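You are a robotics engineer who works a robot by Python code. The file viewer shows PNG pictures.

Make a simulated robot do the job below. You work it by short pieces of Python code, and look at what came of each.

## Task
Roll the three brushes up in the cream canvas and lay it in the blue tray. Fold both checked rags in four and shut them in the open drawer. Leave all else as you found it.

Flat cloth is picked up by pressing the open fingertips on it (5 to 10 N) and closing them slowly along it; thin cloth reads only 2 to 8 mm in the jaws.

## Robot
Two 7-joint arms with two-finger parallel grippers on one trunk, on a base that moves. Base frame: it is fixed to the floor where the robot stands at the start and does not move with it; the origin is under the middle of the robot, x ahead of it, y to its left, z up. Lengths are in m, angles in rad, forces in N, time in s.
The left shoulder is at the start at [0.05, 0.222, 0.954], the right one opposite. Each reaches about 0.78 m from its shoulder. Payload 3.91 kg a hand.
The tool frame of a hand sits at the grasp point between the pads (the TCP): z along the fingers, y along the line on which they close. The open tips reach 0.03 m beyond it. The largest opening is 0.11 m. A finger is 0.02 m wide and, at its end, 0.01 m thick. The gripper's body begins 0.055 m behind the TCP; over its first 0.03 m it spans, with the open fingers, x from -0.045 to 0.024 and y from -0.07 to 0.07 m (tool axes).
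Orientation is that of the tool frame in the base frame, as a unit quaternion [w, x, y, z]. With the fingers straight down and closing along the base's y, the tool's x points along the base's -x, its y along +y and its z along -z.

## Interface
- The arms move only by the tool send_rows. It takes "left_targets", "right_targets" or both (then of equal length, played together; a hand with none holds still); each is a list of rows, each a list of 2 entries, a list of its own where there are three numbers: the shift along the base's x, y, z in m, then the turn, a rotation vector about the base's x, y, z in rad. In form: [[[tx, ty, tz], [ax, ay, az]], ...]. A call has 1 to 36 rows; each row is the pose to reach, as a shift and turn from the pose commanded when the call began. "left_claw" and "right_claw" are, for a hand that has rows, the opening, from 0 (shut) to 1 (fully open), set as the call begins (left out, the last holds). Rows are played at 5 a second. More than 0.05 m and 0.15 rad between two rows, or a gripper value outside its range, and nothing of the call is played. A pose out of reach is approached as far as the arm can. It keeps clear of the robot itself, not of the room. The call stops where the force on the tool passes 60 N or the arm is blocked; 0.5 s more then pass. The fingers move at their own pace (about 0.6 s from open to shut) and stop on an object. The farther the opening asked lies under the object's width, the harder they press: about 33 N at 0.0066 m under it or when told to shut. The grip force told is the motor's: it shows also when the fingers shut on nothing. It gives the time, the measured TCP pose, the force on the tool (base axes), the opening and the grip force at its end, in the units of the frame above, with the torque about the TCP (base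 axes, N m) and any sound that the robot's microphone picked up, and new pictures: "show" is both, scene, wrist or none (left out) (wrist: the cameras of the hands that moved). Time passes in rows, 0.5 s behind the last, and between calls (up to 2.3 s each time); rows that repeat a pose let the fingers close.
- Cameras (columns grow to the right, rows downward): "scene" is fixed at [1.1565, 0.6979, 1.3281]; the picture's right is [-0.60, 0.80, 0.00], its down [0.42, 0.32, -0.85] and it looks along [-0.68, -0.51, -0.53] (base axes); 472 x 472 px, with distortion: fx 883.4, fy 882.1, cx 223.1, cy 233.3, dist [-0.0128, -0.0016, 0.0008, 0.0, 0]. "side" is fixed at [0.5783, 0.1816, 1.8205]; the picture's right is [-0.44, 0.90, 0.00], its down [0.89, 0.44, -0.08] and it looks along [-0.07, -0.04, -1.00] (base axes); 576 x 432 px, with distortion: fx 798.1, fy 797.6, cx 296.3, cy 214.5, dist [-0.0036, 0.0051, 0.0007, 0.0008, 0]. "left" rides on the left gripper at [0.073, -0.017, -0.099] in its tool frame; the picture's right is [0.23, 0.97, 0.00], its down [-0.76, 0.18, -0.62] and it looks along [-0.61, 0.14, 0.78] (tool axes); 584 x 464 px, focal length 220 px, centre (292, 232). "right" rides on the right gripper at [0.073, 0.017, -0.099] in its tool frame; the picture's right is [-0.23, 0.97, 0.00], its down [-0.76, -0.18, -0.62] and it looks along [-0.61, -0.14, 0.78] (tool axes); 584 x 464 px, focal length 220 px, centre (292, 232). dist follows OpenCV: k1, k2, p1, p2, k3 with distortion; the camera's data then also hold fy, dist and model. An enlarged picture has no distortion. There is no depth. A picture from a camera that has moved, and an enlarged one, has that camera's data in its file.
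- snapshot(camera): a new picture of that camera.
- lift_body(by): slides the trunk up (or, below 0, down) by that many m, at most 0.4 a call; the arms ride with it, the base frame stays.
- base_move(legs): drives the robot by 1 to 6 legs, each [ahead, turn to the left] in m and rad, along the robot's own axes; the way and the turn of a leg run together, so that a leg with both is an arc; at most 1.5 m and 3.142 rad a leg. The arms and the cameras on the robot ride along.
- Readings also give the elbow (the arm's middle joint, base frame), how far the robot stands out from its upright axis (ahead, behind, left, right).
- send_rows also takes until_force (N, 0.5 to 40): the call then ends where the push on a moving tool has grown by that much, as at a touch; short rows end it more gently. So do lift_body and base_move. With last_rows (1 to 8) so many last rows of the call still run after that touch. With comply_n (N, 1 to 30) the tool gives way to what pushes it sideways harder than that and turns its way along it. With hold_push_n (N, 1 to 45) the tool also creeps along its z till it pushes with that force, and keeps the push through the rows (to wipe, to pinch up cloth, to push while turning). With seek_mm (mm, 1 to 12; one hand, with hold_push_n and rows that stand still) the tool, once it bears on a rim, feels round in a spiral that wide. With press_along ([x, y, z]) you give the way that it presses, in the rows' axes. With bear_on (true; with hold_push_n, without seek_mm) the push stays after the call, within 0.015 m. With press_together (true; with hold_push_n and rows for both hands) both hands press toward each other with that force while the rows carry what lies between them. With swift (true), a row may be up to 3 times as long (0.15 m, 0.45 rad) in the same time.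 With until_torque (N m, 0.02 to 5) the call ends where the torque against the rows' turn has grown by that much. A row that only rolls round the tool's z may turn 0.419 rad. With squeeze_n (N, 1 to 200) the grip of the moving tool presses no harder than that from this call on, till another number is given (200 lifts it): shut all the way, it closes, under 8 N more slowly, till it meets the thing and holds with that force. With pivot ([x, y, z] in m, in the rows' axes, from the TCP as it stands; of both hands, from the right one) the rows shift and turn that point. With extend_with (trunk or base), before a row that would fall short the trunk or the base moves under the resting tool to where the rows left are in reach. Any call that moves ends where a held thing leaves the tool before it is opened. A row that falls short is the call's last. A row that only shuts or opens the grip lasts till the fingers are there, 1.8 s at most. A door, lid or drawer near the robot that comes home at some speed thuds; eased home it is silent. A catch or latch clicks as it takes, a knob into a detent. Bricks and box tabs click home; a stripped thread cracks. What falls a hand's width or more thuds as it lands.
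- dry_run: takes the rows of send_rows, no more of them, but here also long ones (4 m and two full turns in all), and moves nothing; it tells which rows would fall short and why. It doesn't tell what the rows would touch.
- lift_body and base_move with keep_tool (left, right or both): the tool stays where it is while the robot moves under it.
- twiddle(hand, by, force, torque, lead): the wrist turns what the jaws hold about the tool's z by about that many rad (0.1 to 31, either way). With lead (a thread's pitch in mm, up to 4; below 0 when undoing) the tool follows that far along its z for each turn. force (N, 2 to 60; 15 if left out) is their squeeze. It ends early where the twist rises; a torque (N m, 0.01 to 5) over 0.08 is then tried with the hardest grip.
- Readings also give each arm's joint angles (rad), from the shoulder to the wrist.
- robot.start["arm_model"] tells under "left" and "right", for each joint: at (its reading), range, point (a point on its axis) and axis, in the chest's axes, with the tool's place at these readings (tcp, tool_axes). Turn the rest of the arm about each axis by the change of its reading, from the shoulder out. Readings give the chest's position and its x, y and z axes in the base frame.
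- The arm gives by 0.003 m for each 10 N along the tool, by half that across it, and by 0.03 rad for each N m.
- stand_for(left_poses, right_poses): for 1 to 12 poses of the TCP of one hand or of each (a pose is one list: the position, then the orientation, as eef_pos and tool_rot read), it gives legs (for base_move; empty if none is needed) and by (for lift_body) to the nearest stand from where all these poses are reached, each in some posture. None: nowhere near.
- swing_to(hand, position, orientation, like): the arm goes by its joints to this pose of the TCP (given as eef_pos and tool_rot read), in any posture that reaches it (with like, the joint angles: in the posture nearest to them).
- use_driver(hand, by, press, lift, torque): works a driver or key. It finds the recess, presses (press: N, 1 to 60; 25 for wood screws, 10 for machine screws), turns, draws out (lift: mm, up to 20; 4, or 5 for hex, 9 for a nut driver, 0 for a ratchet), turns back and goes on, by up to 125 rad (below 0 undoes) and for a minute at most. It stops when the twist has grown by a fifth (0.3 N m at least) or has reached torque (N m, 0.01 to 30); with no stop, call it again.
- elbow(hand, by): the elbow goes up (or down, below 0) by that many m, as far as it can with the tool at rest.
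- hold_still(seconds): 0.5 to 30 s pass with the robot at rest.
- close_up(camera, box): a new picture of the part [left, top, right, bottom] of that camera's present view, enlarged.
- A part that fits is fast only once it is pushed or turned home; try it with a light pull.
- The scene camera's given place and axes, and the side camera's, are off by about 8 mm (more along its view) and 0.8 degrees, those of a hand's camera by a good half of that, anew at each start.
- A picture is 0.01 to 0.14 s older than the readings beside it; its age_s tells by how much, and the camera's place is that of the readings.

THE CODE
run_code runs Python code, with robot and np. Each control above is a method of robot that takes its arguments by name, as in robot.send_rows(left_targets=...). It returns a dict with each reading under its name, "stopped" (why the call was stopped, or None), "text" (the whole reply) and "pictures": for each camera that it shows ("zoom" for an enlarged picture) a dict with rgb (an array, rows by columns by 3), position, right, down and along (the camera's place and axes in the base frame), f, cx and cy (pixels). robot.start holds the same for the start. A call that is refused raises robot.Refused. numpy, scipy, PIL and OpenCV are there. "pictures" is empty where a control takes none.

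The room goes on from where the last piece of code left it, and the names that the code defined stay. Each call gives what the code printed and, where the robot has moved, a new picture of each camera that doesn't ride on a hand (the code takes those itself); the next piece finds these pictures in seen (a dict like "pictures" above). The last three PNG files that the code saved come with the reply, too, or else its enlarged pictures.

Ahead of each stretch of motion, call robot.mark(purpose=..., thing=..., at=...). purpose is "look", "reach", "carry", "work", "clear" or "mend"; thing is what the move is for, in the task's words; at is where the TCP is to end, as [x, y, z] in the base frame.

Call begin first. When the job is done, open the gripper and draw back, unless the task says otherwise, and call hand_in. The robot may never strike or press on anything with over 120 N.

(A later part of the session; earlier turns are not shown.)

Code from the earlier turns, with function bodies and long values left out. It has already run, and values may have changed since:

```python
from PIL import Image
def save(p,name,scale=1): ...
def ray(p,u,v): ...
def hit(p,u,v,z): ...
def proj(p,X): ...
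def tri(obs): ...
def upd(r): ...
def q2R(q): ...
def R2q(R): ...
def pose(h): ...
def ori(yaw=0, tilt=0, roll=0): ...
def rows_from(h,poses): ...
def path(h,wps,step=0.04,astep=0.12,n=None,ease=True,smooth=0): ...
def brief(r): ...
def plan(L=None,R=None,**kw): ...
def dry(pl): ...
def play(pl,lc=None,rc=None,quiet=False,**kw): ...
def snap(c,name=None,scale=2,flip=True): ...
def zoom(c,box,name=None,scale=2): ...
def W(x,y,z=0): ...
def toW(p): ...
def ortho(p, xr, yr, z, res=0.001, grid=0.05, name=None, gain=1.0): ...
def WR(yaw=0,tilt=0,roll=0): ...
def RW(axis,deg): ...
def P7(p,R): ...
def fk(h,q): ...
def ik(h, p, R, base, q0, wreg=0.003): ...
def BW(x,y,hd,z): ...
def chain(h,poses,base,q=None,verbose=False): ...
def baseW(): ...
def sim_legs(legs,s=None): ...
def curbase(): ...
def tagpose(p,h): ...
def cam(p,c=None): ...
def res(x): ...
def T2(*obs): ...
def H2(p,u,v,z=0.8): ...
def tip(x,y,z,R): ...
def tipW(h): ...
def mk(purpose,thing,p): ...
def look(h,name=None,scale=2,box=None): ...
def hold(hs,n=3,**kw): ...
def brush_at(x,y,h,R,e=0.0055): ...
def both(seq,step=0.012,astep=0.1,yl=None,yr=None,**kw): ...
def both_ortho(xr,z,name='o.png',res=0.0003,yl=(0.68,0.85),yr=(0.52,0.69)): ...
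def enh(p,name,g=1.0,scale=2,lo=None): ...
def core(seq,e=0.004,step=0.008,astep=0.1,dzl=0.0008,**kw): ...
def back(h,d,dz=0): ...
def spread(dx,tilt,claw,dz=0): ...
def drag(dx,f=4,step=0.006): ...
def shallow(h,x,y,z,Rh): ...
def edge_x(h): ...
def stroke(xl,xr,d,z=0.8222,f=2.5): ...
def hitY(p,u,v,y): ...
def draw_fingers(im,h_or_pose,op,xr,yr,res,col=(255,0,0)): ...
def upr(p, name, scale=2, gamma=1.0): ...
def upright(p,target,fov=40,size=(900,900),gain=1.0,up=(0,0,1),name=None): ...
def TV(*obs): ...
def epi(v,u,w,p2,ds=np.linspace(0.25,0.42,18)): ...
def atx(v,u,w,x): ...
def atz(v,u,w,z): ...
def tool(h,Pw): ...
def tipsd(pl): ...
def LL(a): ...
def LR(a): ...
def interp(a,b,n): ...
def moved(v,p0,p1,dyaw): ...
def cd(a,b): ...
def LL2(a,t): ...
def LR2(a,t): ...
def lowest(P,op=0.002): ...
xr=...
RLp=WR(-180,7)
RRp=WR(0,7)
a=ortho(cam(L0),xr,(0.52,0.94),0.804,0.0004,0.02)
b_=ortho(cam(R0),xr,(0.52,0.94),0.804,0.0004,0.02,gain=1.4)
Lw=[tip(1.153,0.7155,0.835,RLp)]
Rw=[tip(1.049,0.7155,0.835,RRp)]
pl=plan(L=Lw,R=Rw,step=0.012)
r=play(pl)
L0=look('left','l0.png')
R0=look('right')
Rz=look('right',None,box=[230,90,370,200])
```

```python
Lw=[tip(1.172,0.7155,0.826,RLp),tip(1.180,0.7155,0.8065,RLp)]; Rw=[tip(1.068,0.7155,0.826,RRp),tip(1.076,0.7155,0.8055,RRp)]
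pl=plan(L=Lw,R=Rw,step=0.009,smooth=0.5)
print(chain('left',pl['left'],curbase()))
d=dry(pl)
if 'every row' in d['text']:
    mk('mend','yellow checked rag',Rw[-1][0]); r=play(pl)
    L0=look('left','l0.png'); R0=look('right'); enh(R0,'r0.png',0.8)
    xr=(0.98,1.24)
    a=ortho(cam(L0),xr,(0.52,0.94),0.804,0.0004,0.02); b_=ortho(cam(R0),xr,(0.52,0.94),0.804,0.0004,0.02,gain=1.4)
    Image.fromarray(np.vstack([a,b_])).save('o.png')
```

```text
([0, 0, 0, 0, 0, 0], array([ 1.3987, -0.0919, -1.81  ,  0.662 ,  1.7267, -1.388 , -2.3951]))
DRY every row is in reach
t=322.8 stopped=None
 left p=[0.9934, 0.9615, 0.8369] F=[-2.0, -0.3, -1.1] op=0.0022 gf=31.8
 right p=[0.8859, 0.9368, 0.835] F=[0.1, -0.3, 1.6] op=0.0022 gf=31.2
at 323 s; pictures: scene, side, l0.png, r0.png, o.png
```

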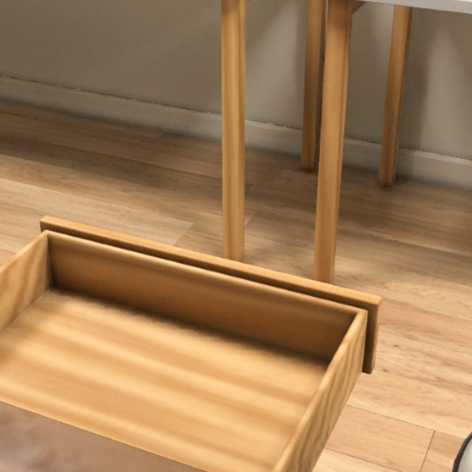

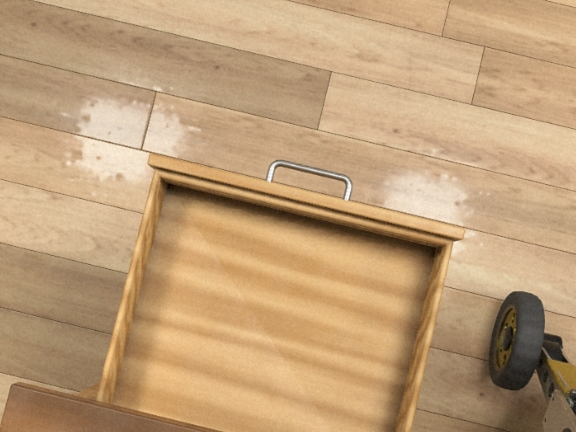

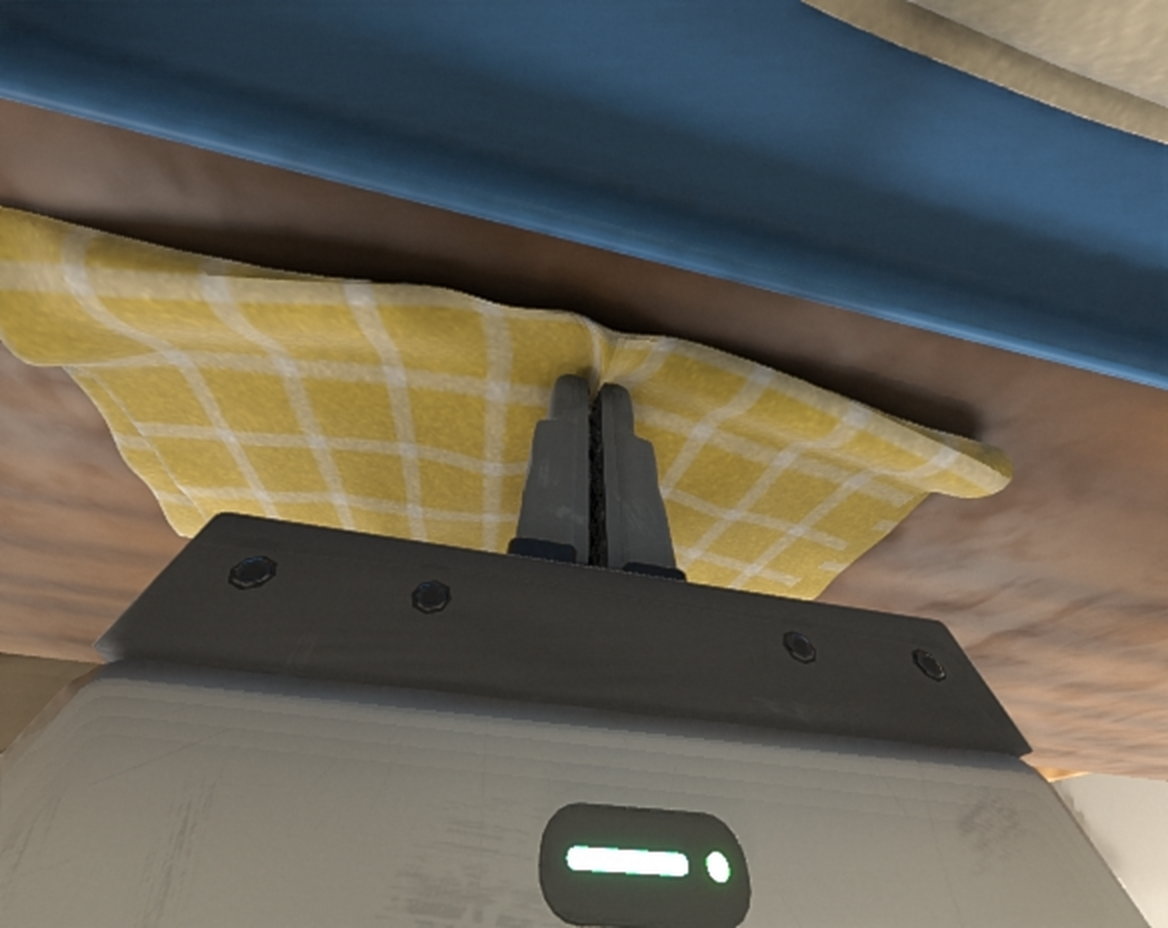

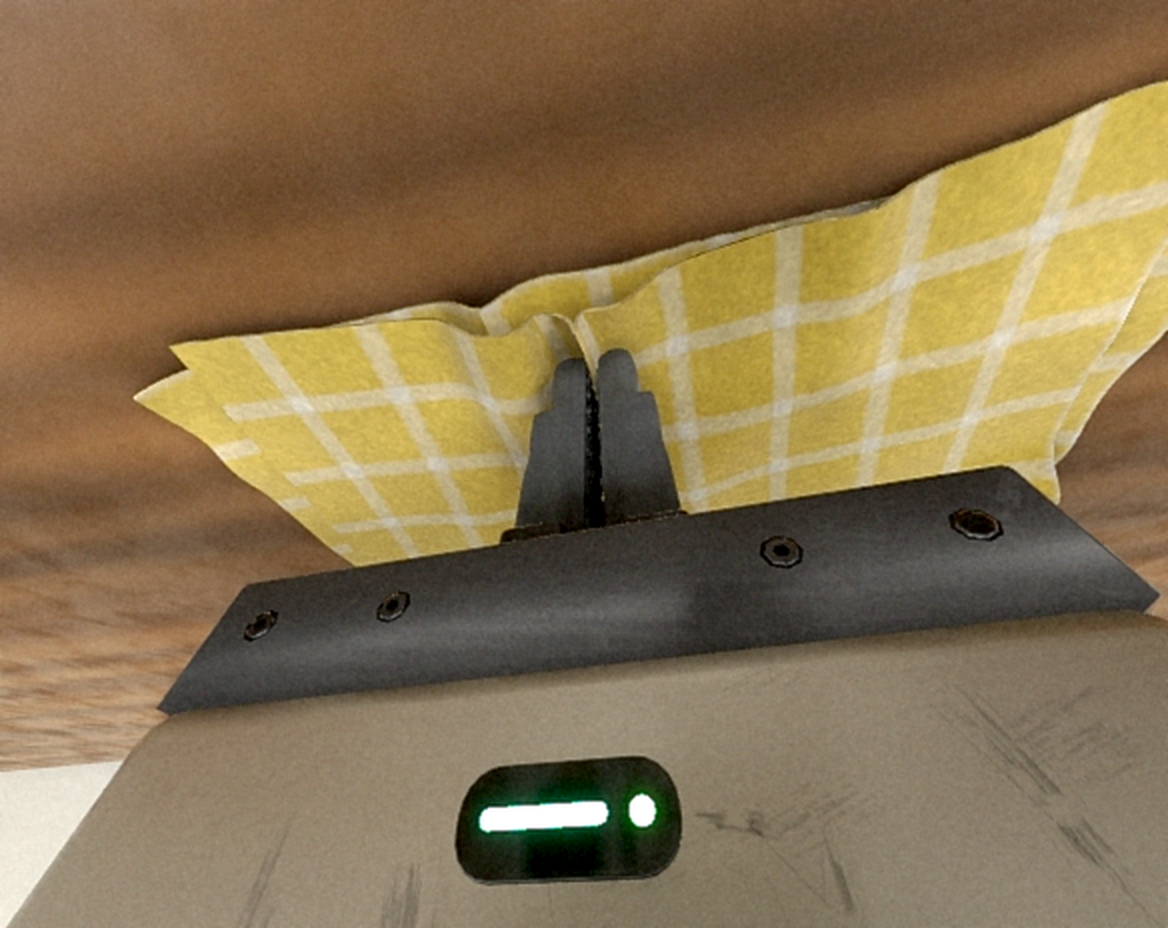

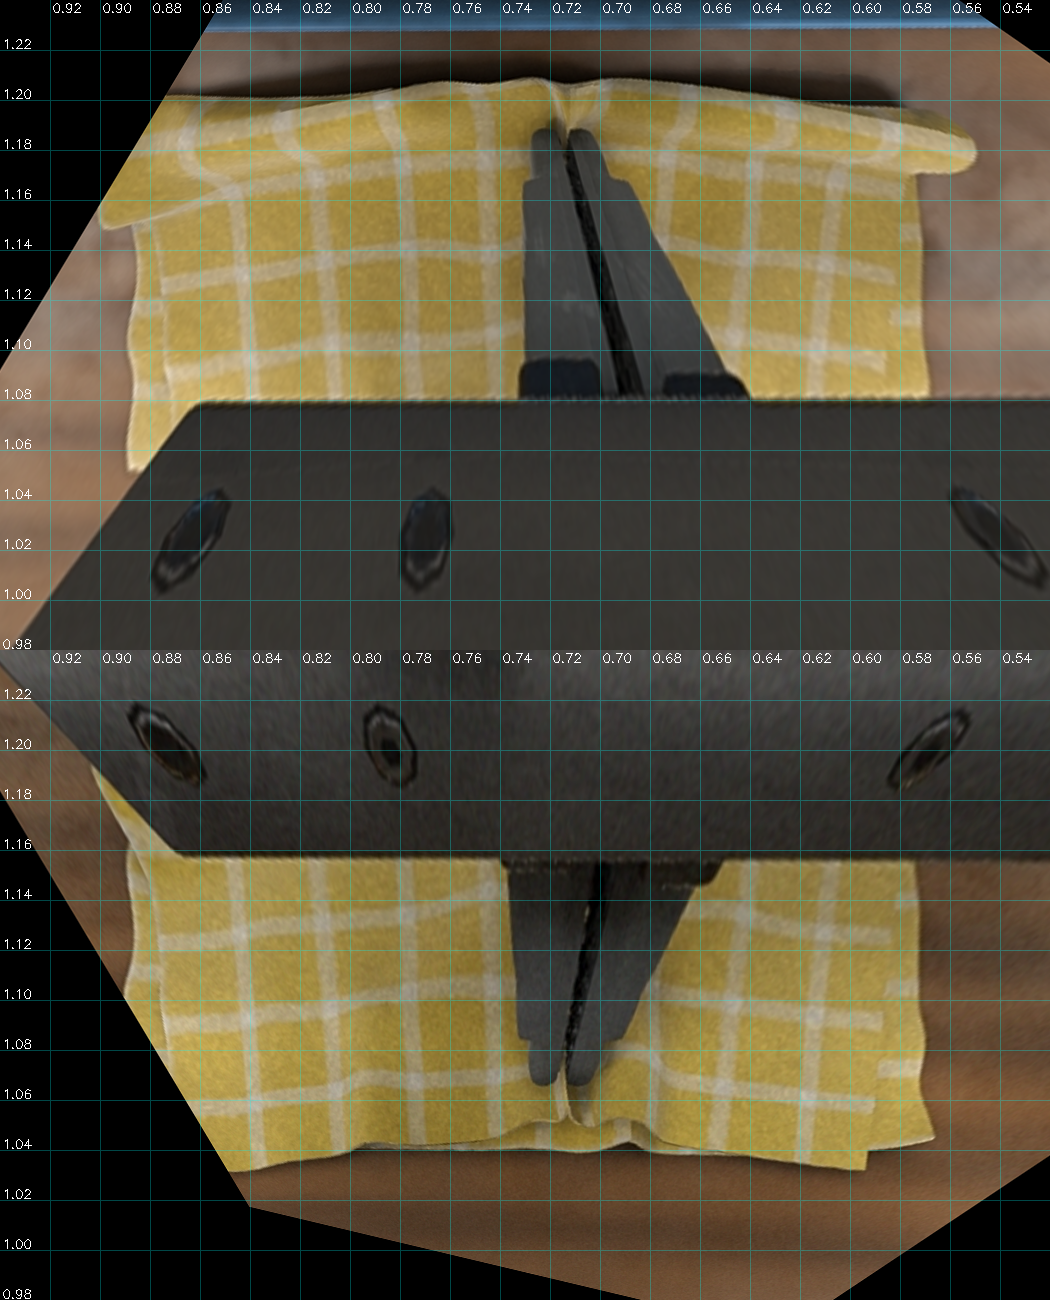

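```python
Rw=[tip(1.076,0.7155,0.826,RRp),tip(1.052,0.7150,0.828,RRp)]
pl={'right':[pose('right')]+path('right',Rw,step=0.015,smooth=0.4)}
mk('mend','yellow checked rag',tip(1.049,0.715,0.803,RRp)[0]); r=play(pl,rc=0.05/0.11,squeeze_n=200)
Rz=look('right',None,box=[200,80,400,240]); enh(Rz,'r1.png',0.8)
xr=(1.01,1.11); yr=(0.64,0.80)
im=ortho(cam(Rz),xr,yr,0.802,0.00015,0.01,gain=1.4); draw_fingers(im,tip(1.049,0.715,0.803,RRp),0.05,xr,yr,0.00015); Image.fromarray(im).save('o.png')
```

```text
t=324.6 stopped=None
 left p=[0.9934, 0.9615, 0.837] F=[-1.9, -0.7, -1.0] op=0.0022 gf=31.9
 right p=[0.8616, 0.9305, 0.8579] F=[-0.4, -0.5, 1.4] op=0.0499 gf=0.1
at 325 s; pictures: scene, side, r1.png, o.png
```

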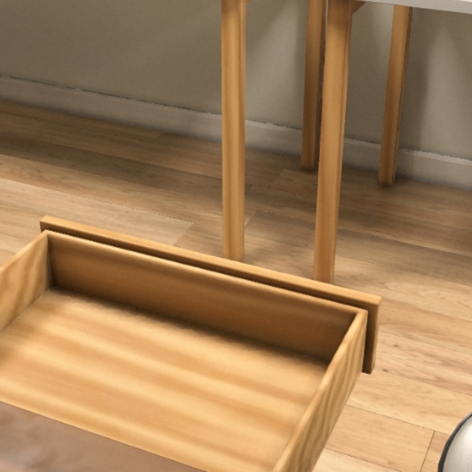

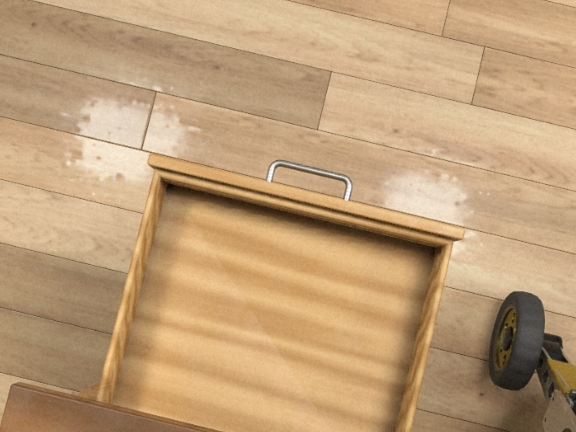

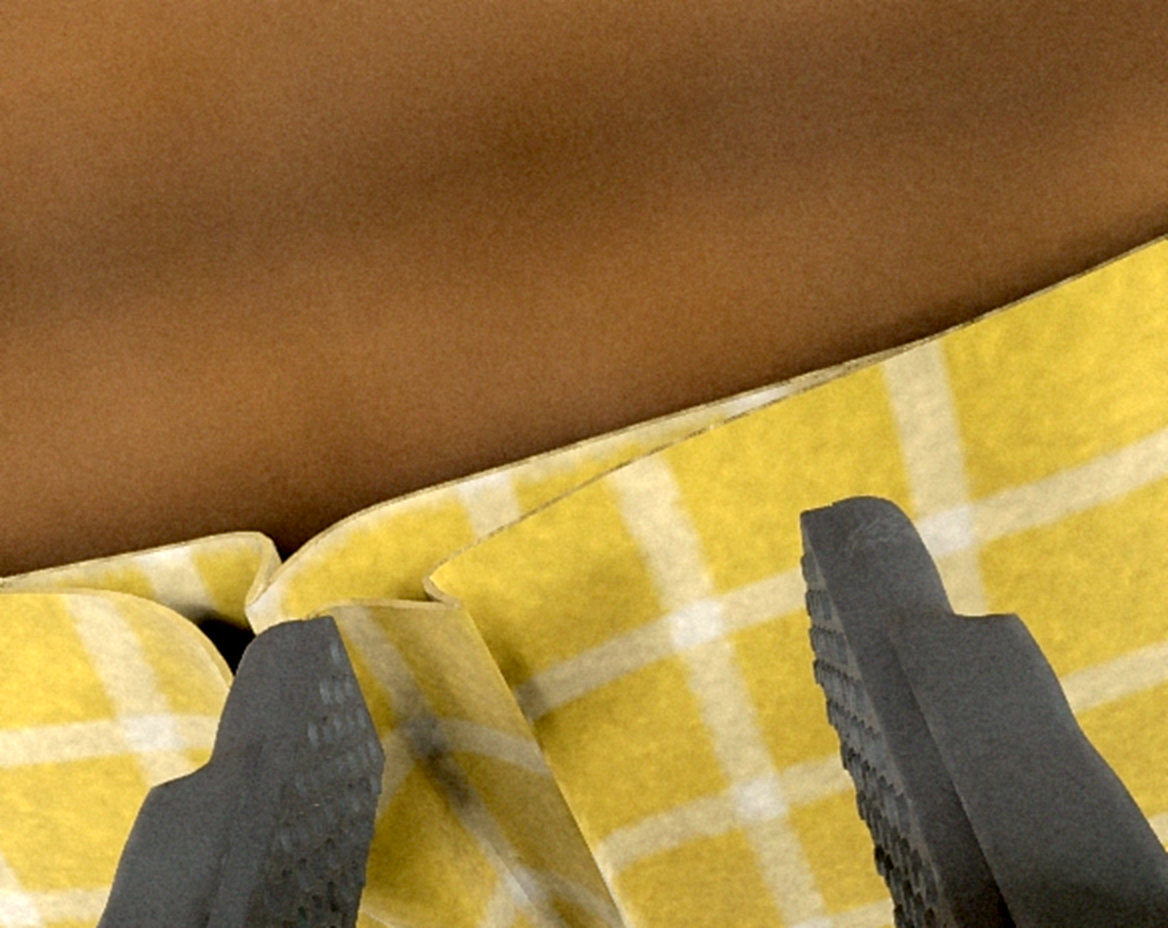

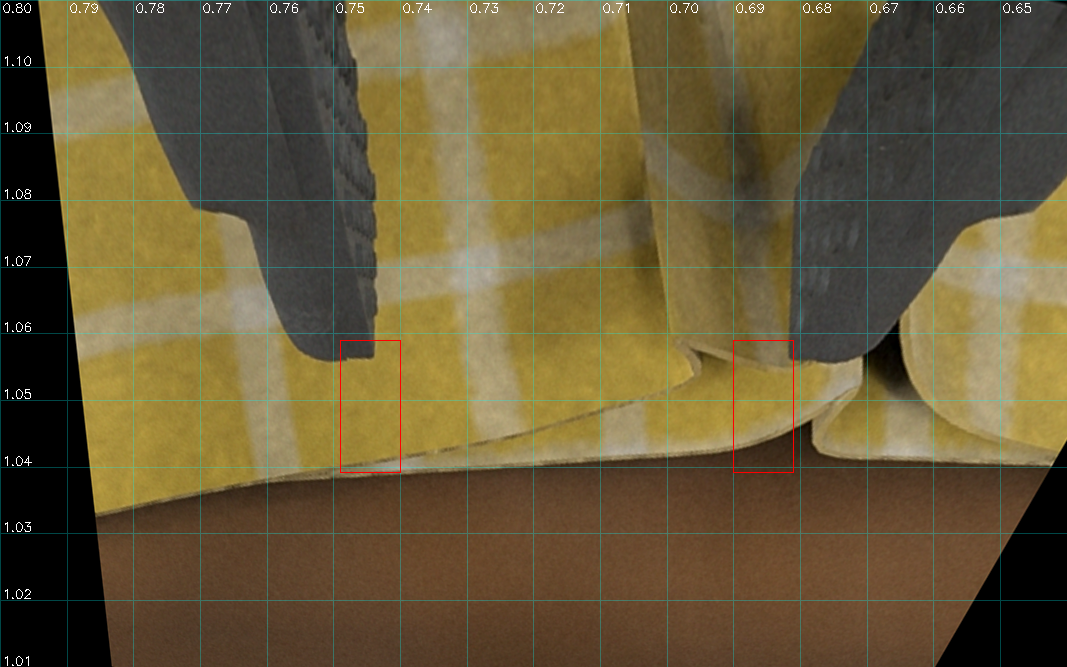

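```python
Lw=[tip(1.192,0.719,0.818,WR(-176,2))]
pl=plan(L=Lw,step=0.007)
print(chain('left',pl['left'],curbase()))
d=dry(pl)
if 'every row' in d['text']:
    mk('mend','yellow checked rag',Lw[-1][0]); r=play(pl)
    Rz=look('right',None,box=[200,80,400,240]); enh(Rz,'r1.png',0.8)
    im=ortho(cam(Rz),xr,yr,0.802,0.00015,0.01,gain=1.4); draw_fingers(im,tip(1.049,0.715,0.803,RRp),0.05,xr,yr,0.00015); Image.fromarray(im).save('o.png')
    L0=look('left','l0.png')
```

```text
([0, 0, 0, 0], array([ 1.4351, -0.0322, -1.8108,  0.7889,  1.6685, -1.3305, -2.2495]))
DRY every row is in reach
t=325.7 stopped=None
 left p=[1.0027, 0.9678, 0.8472] F=[-1.4, -0.1, -1.3] op=0.0022 gf=32.1
 right p=[0.8616, 0.931, 0.8581] F=[0.0, -0.4, 1.6] op=0.0499 gf=0.1
at 326 s; pictures: scene, side, r1.png, o.png, l0.png
```

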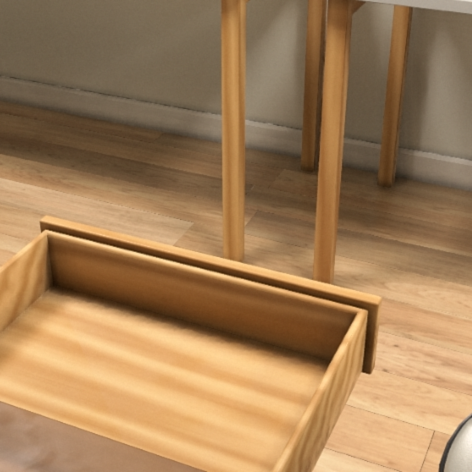

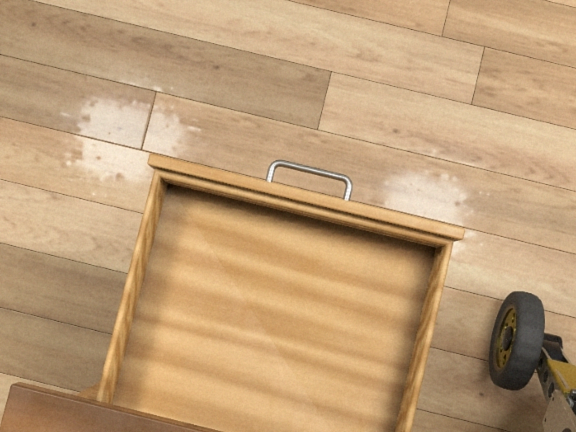

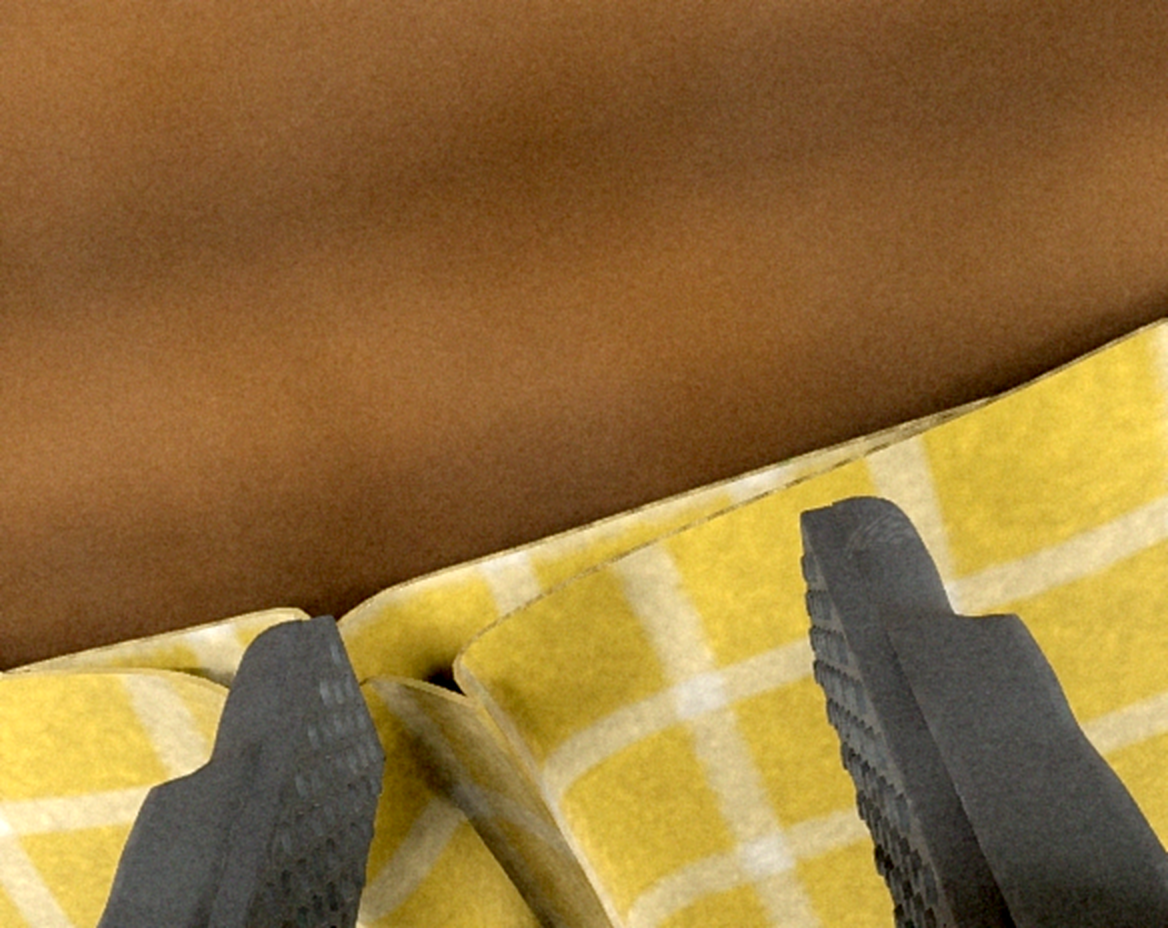

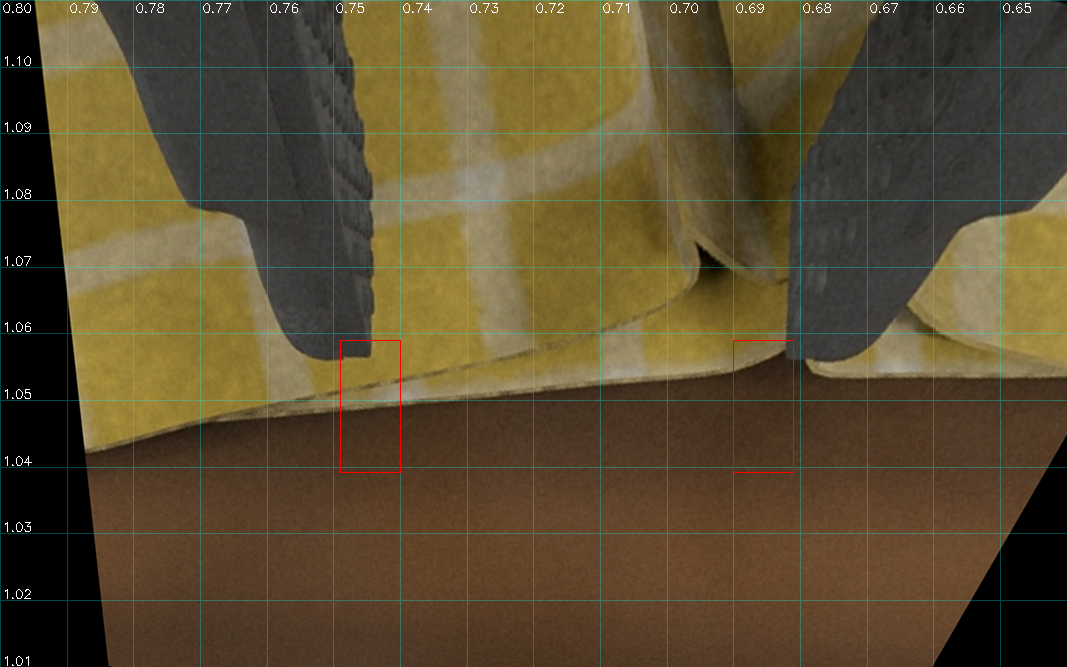

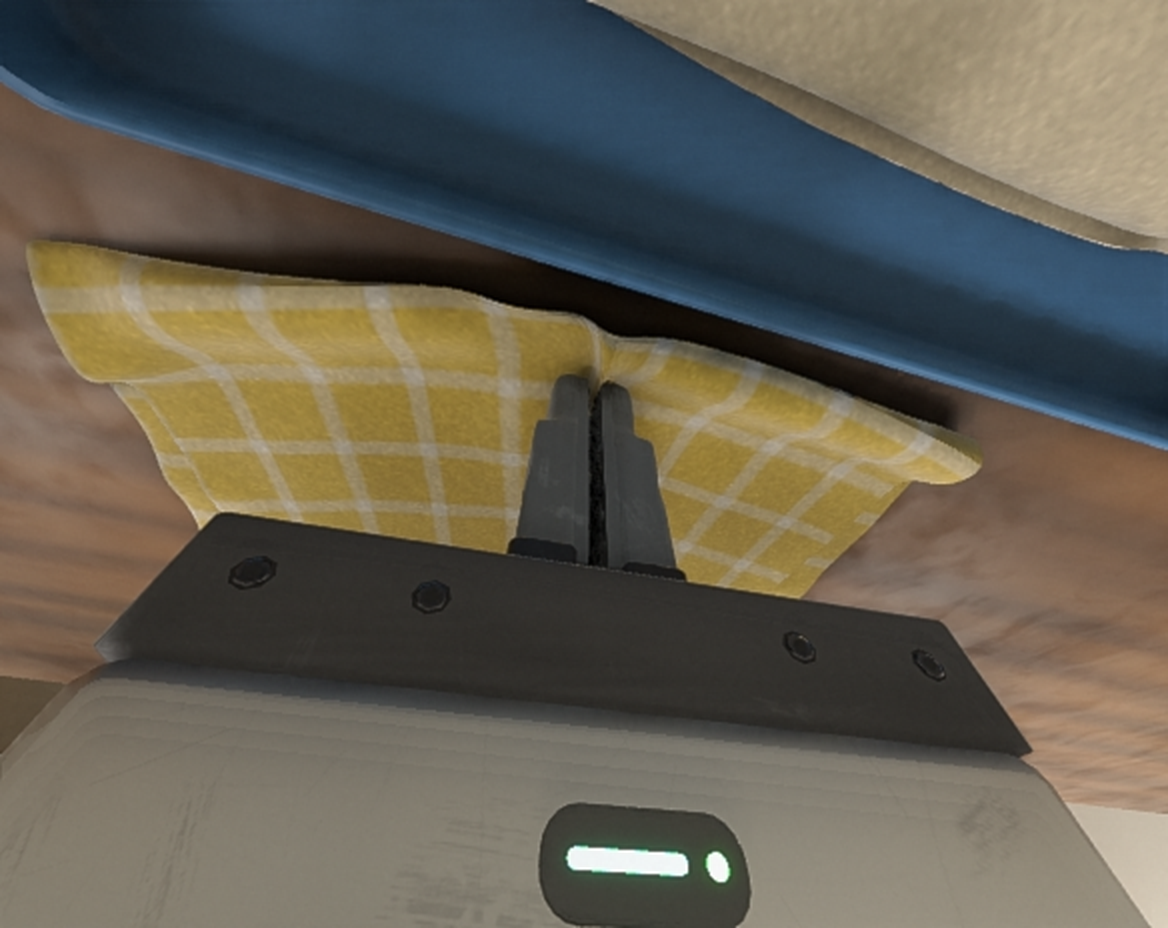

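```python
Rd=WR(0,-10)
Rw=[tip(1.049,0.708,0.818,Rd),tip(1.0505,0.706,0.8045,Rd)]
pl=plan(R=Rw,step=0.012,astep=0.1,smooth=0.3)
d=dry(pl)
if 'every row' in d['text']:
    mk('mend','yellow checked rag',tip(1.03,0.706,0.803,Rd)[0]); r=play(pl,rc=0.0,quiet=True)
    r=hold(['right'],2,hold_push_n=5); print(tipW('right'))
    p,R=pose('right'); t=(p+W(-0.022,0,0)-W(0,0,0),R)
    r=play({'right':path('right',[t],n=4,ease=False)},hold_push_n=5); print(tipW('right'))
    Rz=look('right',None,box=[200,100,400,260]); enh(Rz,'r1.png',0.8)
    im=ortho(cam(Rz),xr,yr,0.802,0.00015,0.01,gain=1.4); Image.fromarray(im).save('o.png')
    L0=look('left','l0.png')
```

```text
DRY every row is in reach
t=327.9 stopped=None
 left p=[1.0025, 0.9676, 0.8473] F=[-1.3, -0.5, -1.0] op=0.0022 gf=31.5
 right p=[0.8717, 0.924, 0.8332] F=[-0.3, -0.2, 4.0] op=0.0 gf=24.3
[1.0507 0.7061 0.8037]
t=329.1 stopped=None
 left p=[1.0023, 0.9675, 0.8471] F=[-2.5, -0.7, -1.1] op=0.0022 gf=32.4
 right p=[0.8504, 0.919, 0.8326] F=[1.2, 0.9, 2.5] op=0.0 gf=23.7
[1.0289 0.706  0.8031]
at 329 s; pictures: scene, side, r1.png, o.png, l0.png
```

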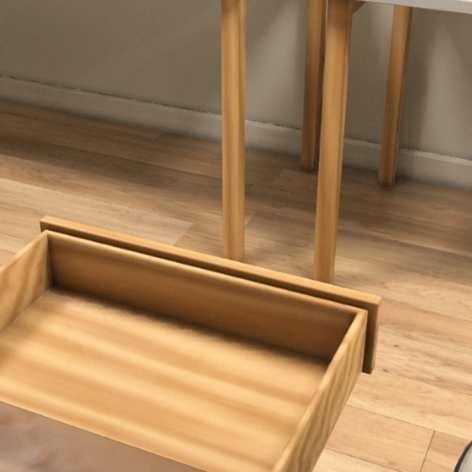

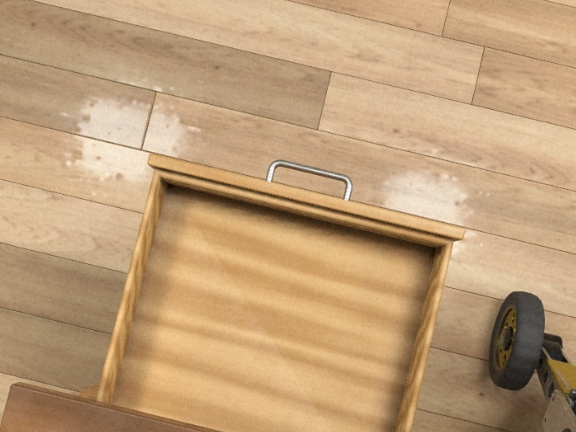

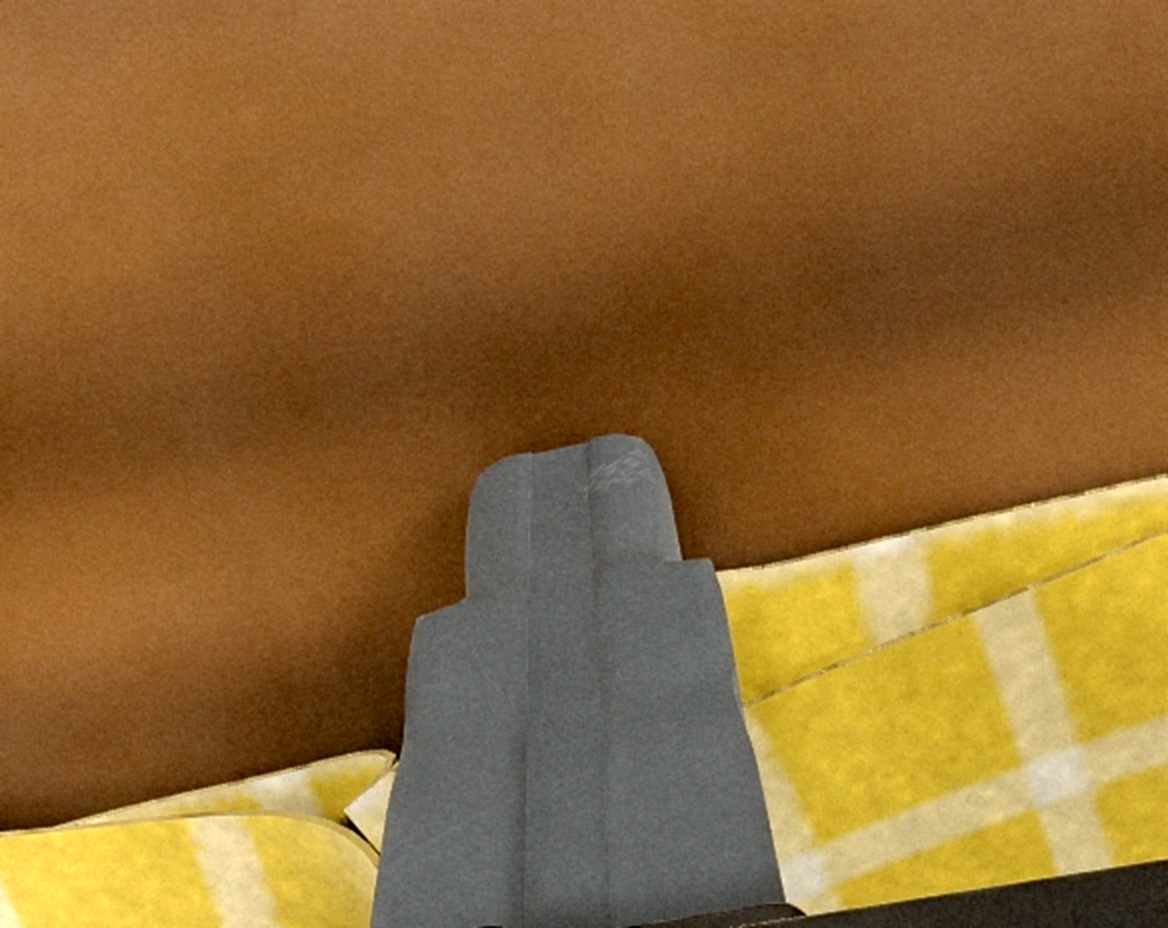

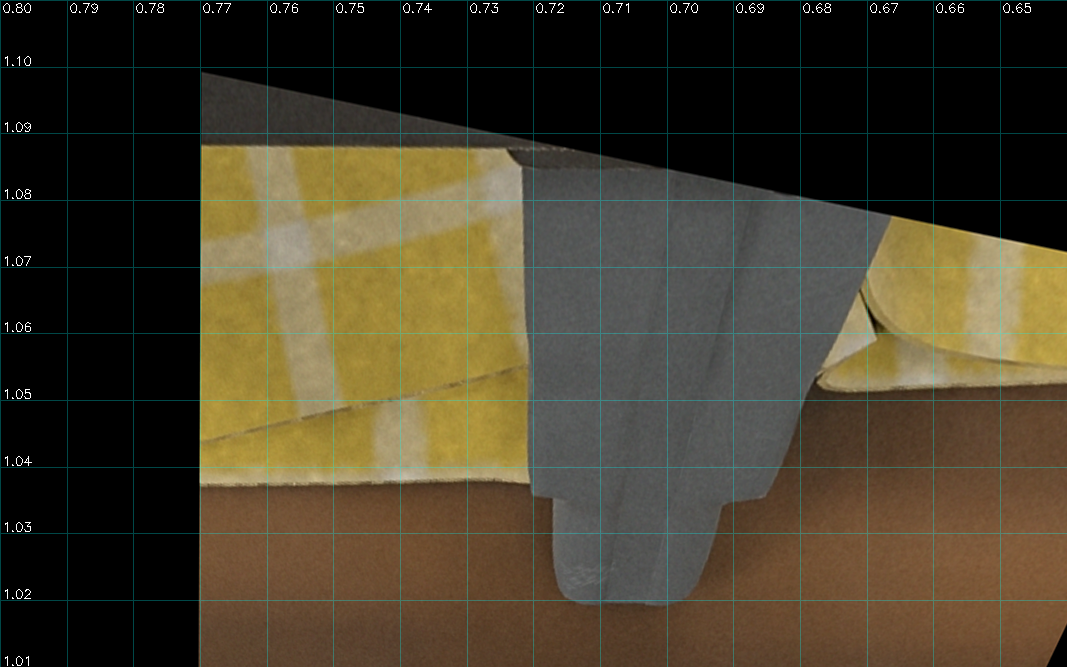

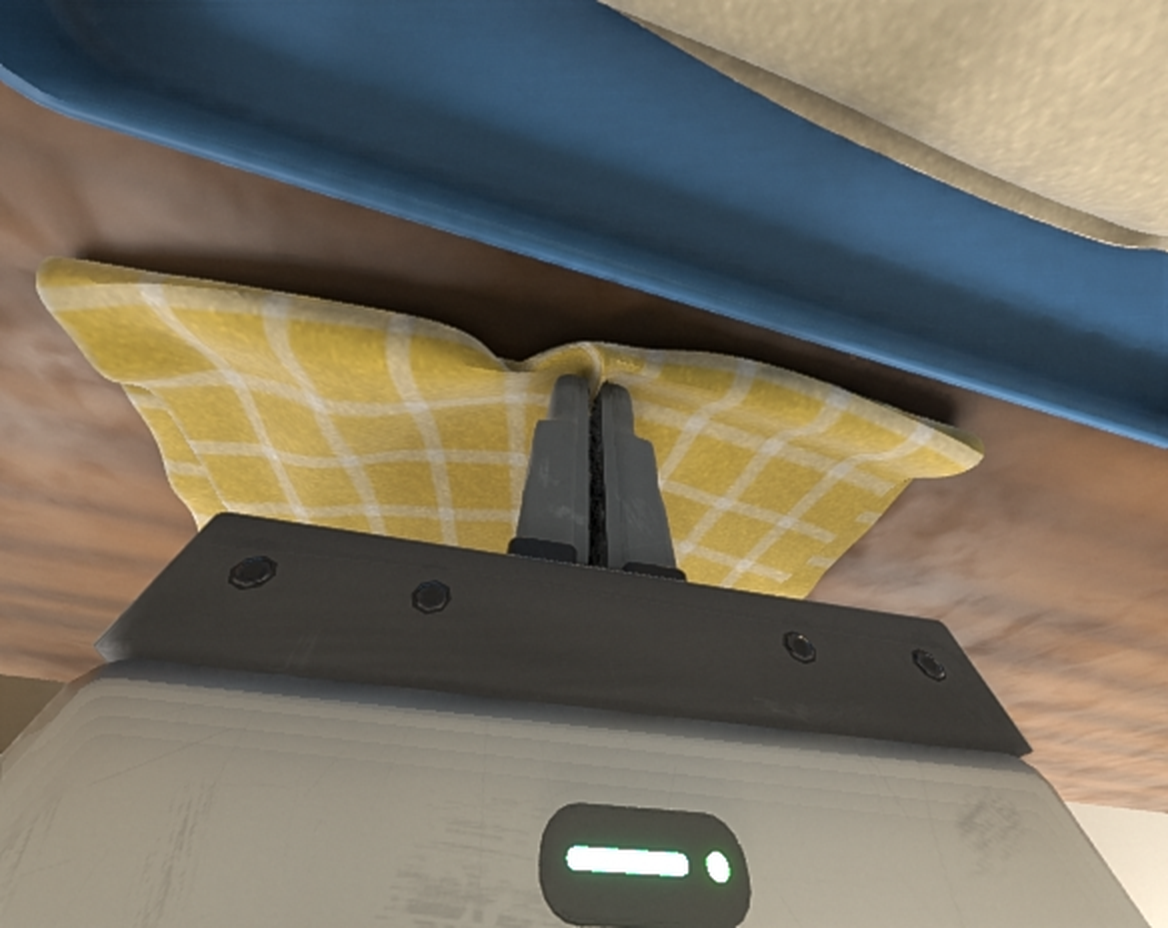

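```python
Rq=WR(0,4)
Rw=[tip(1.030,0.707,0.815,WR(0,-8)),tip(1.044,0.714,0.826,Rq)]
pl=plan(R=Rw,step=0.012,astep=0.1,smooth=0.3)
mk('mend','yellow checked rag',tip(1.048,0.714,0.803,Rq)[0])
r=play({'right':pl['right'][:2]},quiet=True)
r=play(plan(R=Rw[1:],step=0.012,astep=0.1),rc=0.044/0.11,squeeze_n=200)
Rz=look('right',None,box=[200,80,400,240]); enh(Rz,'r1.png',0.8)
im=ortho(cam(Rz),xr,yr,0.802,0.00015,0.01,gain=1.4); draw_fingers(im,tip(1.048,0.714,0.803,Rq),0.044,xr,yr,0.00015); Image.fromarray(im).save('o.png')
```

```text
t=330.9 stopped=None
 left p=[1.0027, 0.9677, 0.8471] F=[-1.4, 0.0, -1.1] op=0.0022 gf=32.2
 right p=[0.8559, 0.9288, 0.8565] F=[0.2, 0.0, 1.2] op=0.0445 gf=0.1
at 331 s; pictures: scene, side, r1.png, o.png
```

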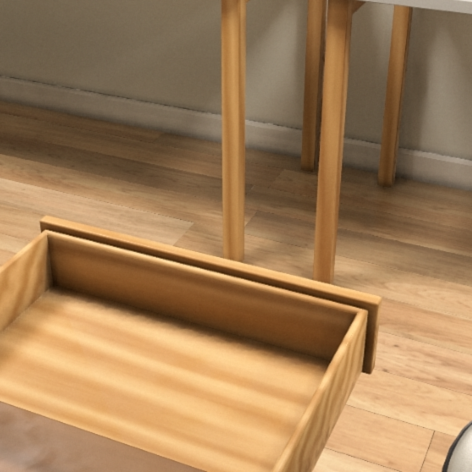

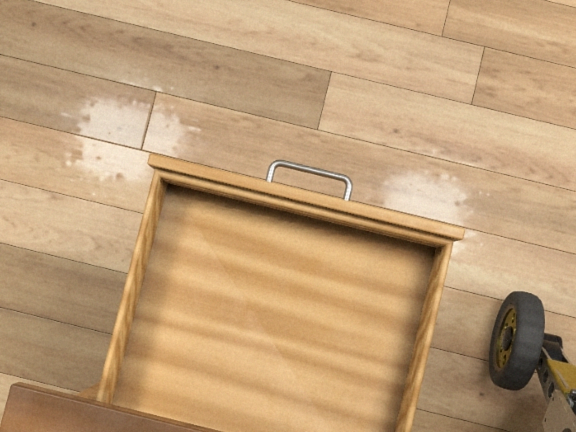

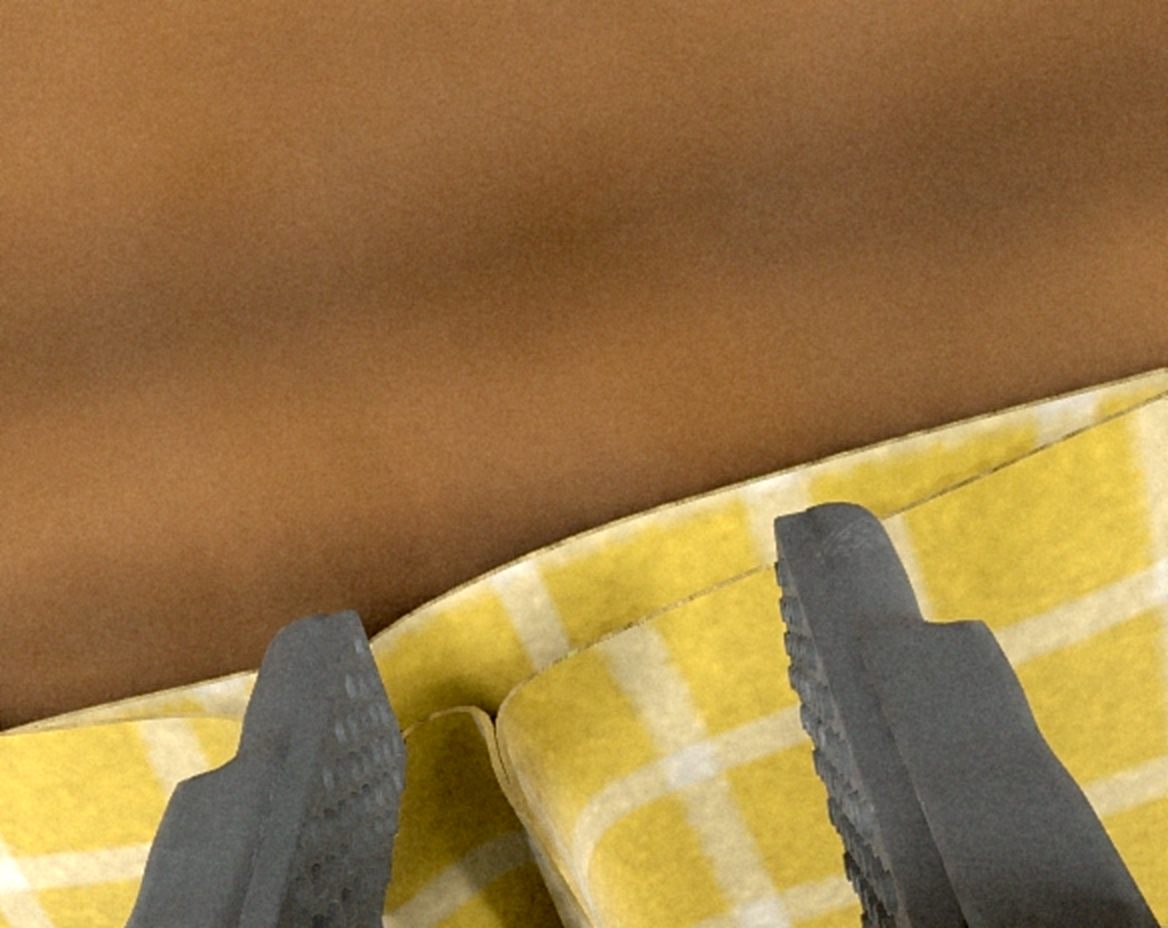

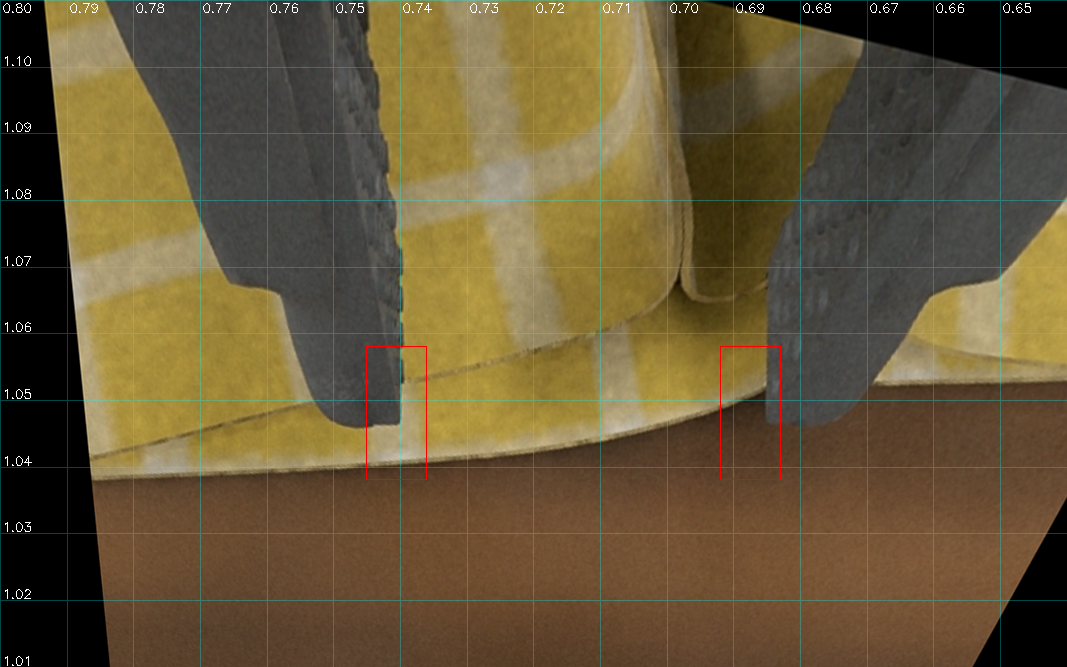

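```python
Rq=WR(8,6)
Rw=[tip(1.0565,0.707,0.818,Rq),tip(1.0565,0.707,0.804,Rq)]
pl=plan(R=Rw,step=0.012,astep=0.1,smooth=0.3)
mk('reach','yellow checked rag',Rw[-1][0]); r=play(pl,rc=0.041/0.11,quiet=True)
r=hold(['right'],3,hold_push_n=8); print(tipW('right'))
Rz=look('right',None,box=[220,110,380,240]); enh(Rz,'r1.png',0.8)
r=hold(['right'],8,rc=0,hold_push_n=8,squeeze_n=25); print(tipW('right'))
Rz=look('right',None,box=[220,110,380,240]); enh(Rz,'r0.png',0.8)
```

```text
t=332.9 stopped=None
 left p=[1.0024, 0.9676, 0.8474] F=[-1.3, 0.1, -1.1] op=0.0022 gf=31.8
 right p=[0.8693, 0.9237, 0.8324] F=[-0.6, -0.2, 7.6] op=0.0414 gf=0.0
[1.0567 0.7067 0.8026]
t=335.9 stopped=None
 left p=[1.0024, 0.9676, 0.8474] F=[-1.6, -0.1, -1.0] op=0.0022 gf=32.1
 right p=[0.8702, 0.924, 0.8329] F=[0.2, -0.1, 8.7] op=0.0058 gf=23.3
[1.0579 0.7068 0.8031]
at 336 s; pictures: scene, side, r1.png, r0.png
```

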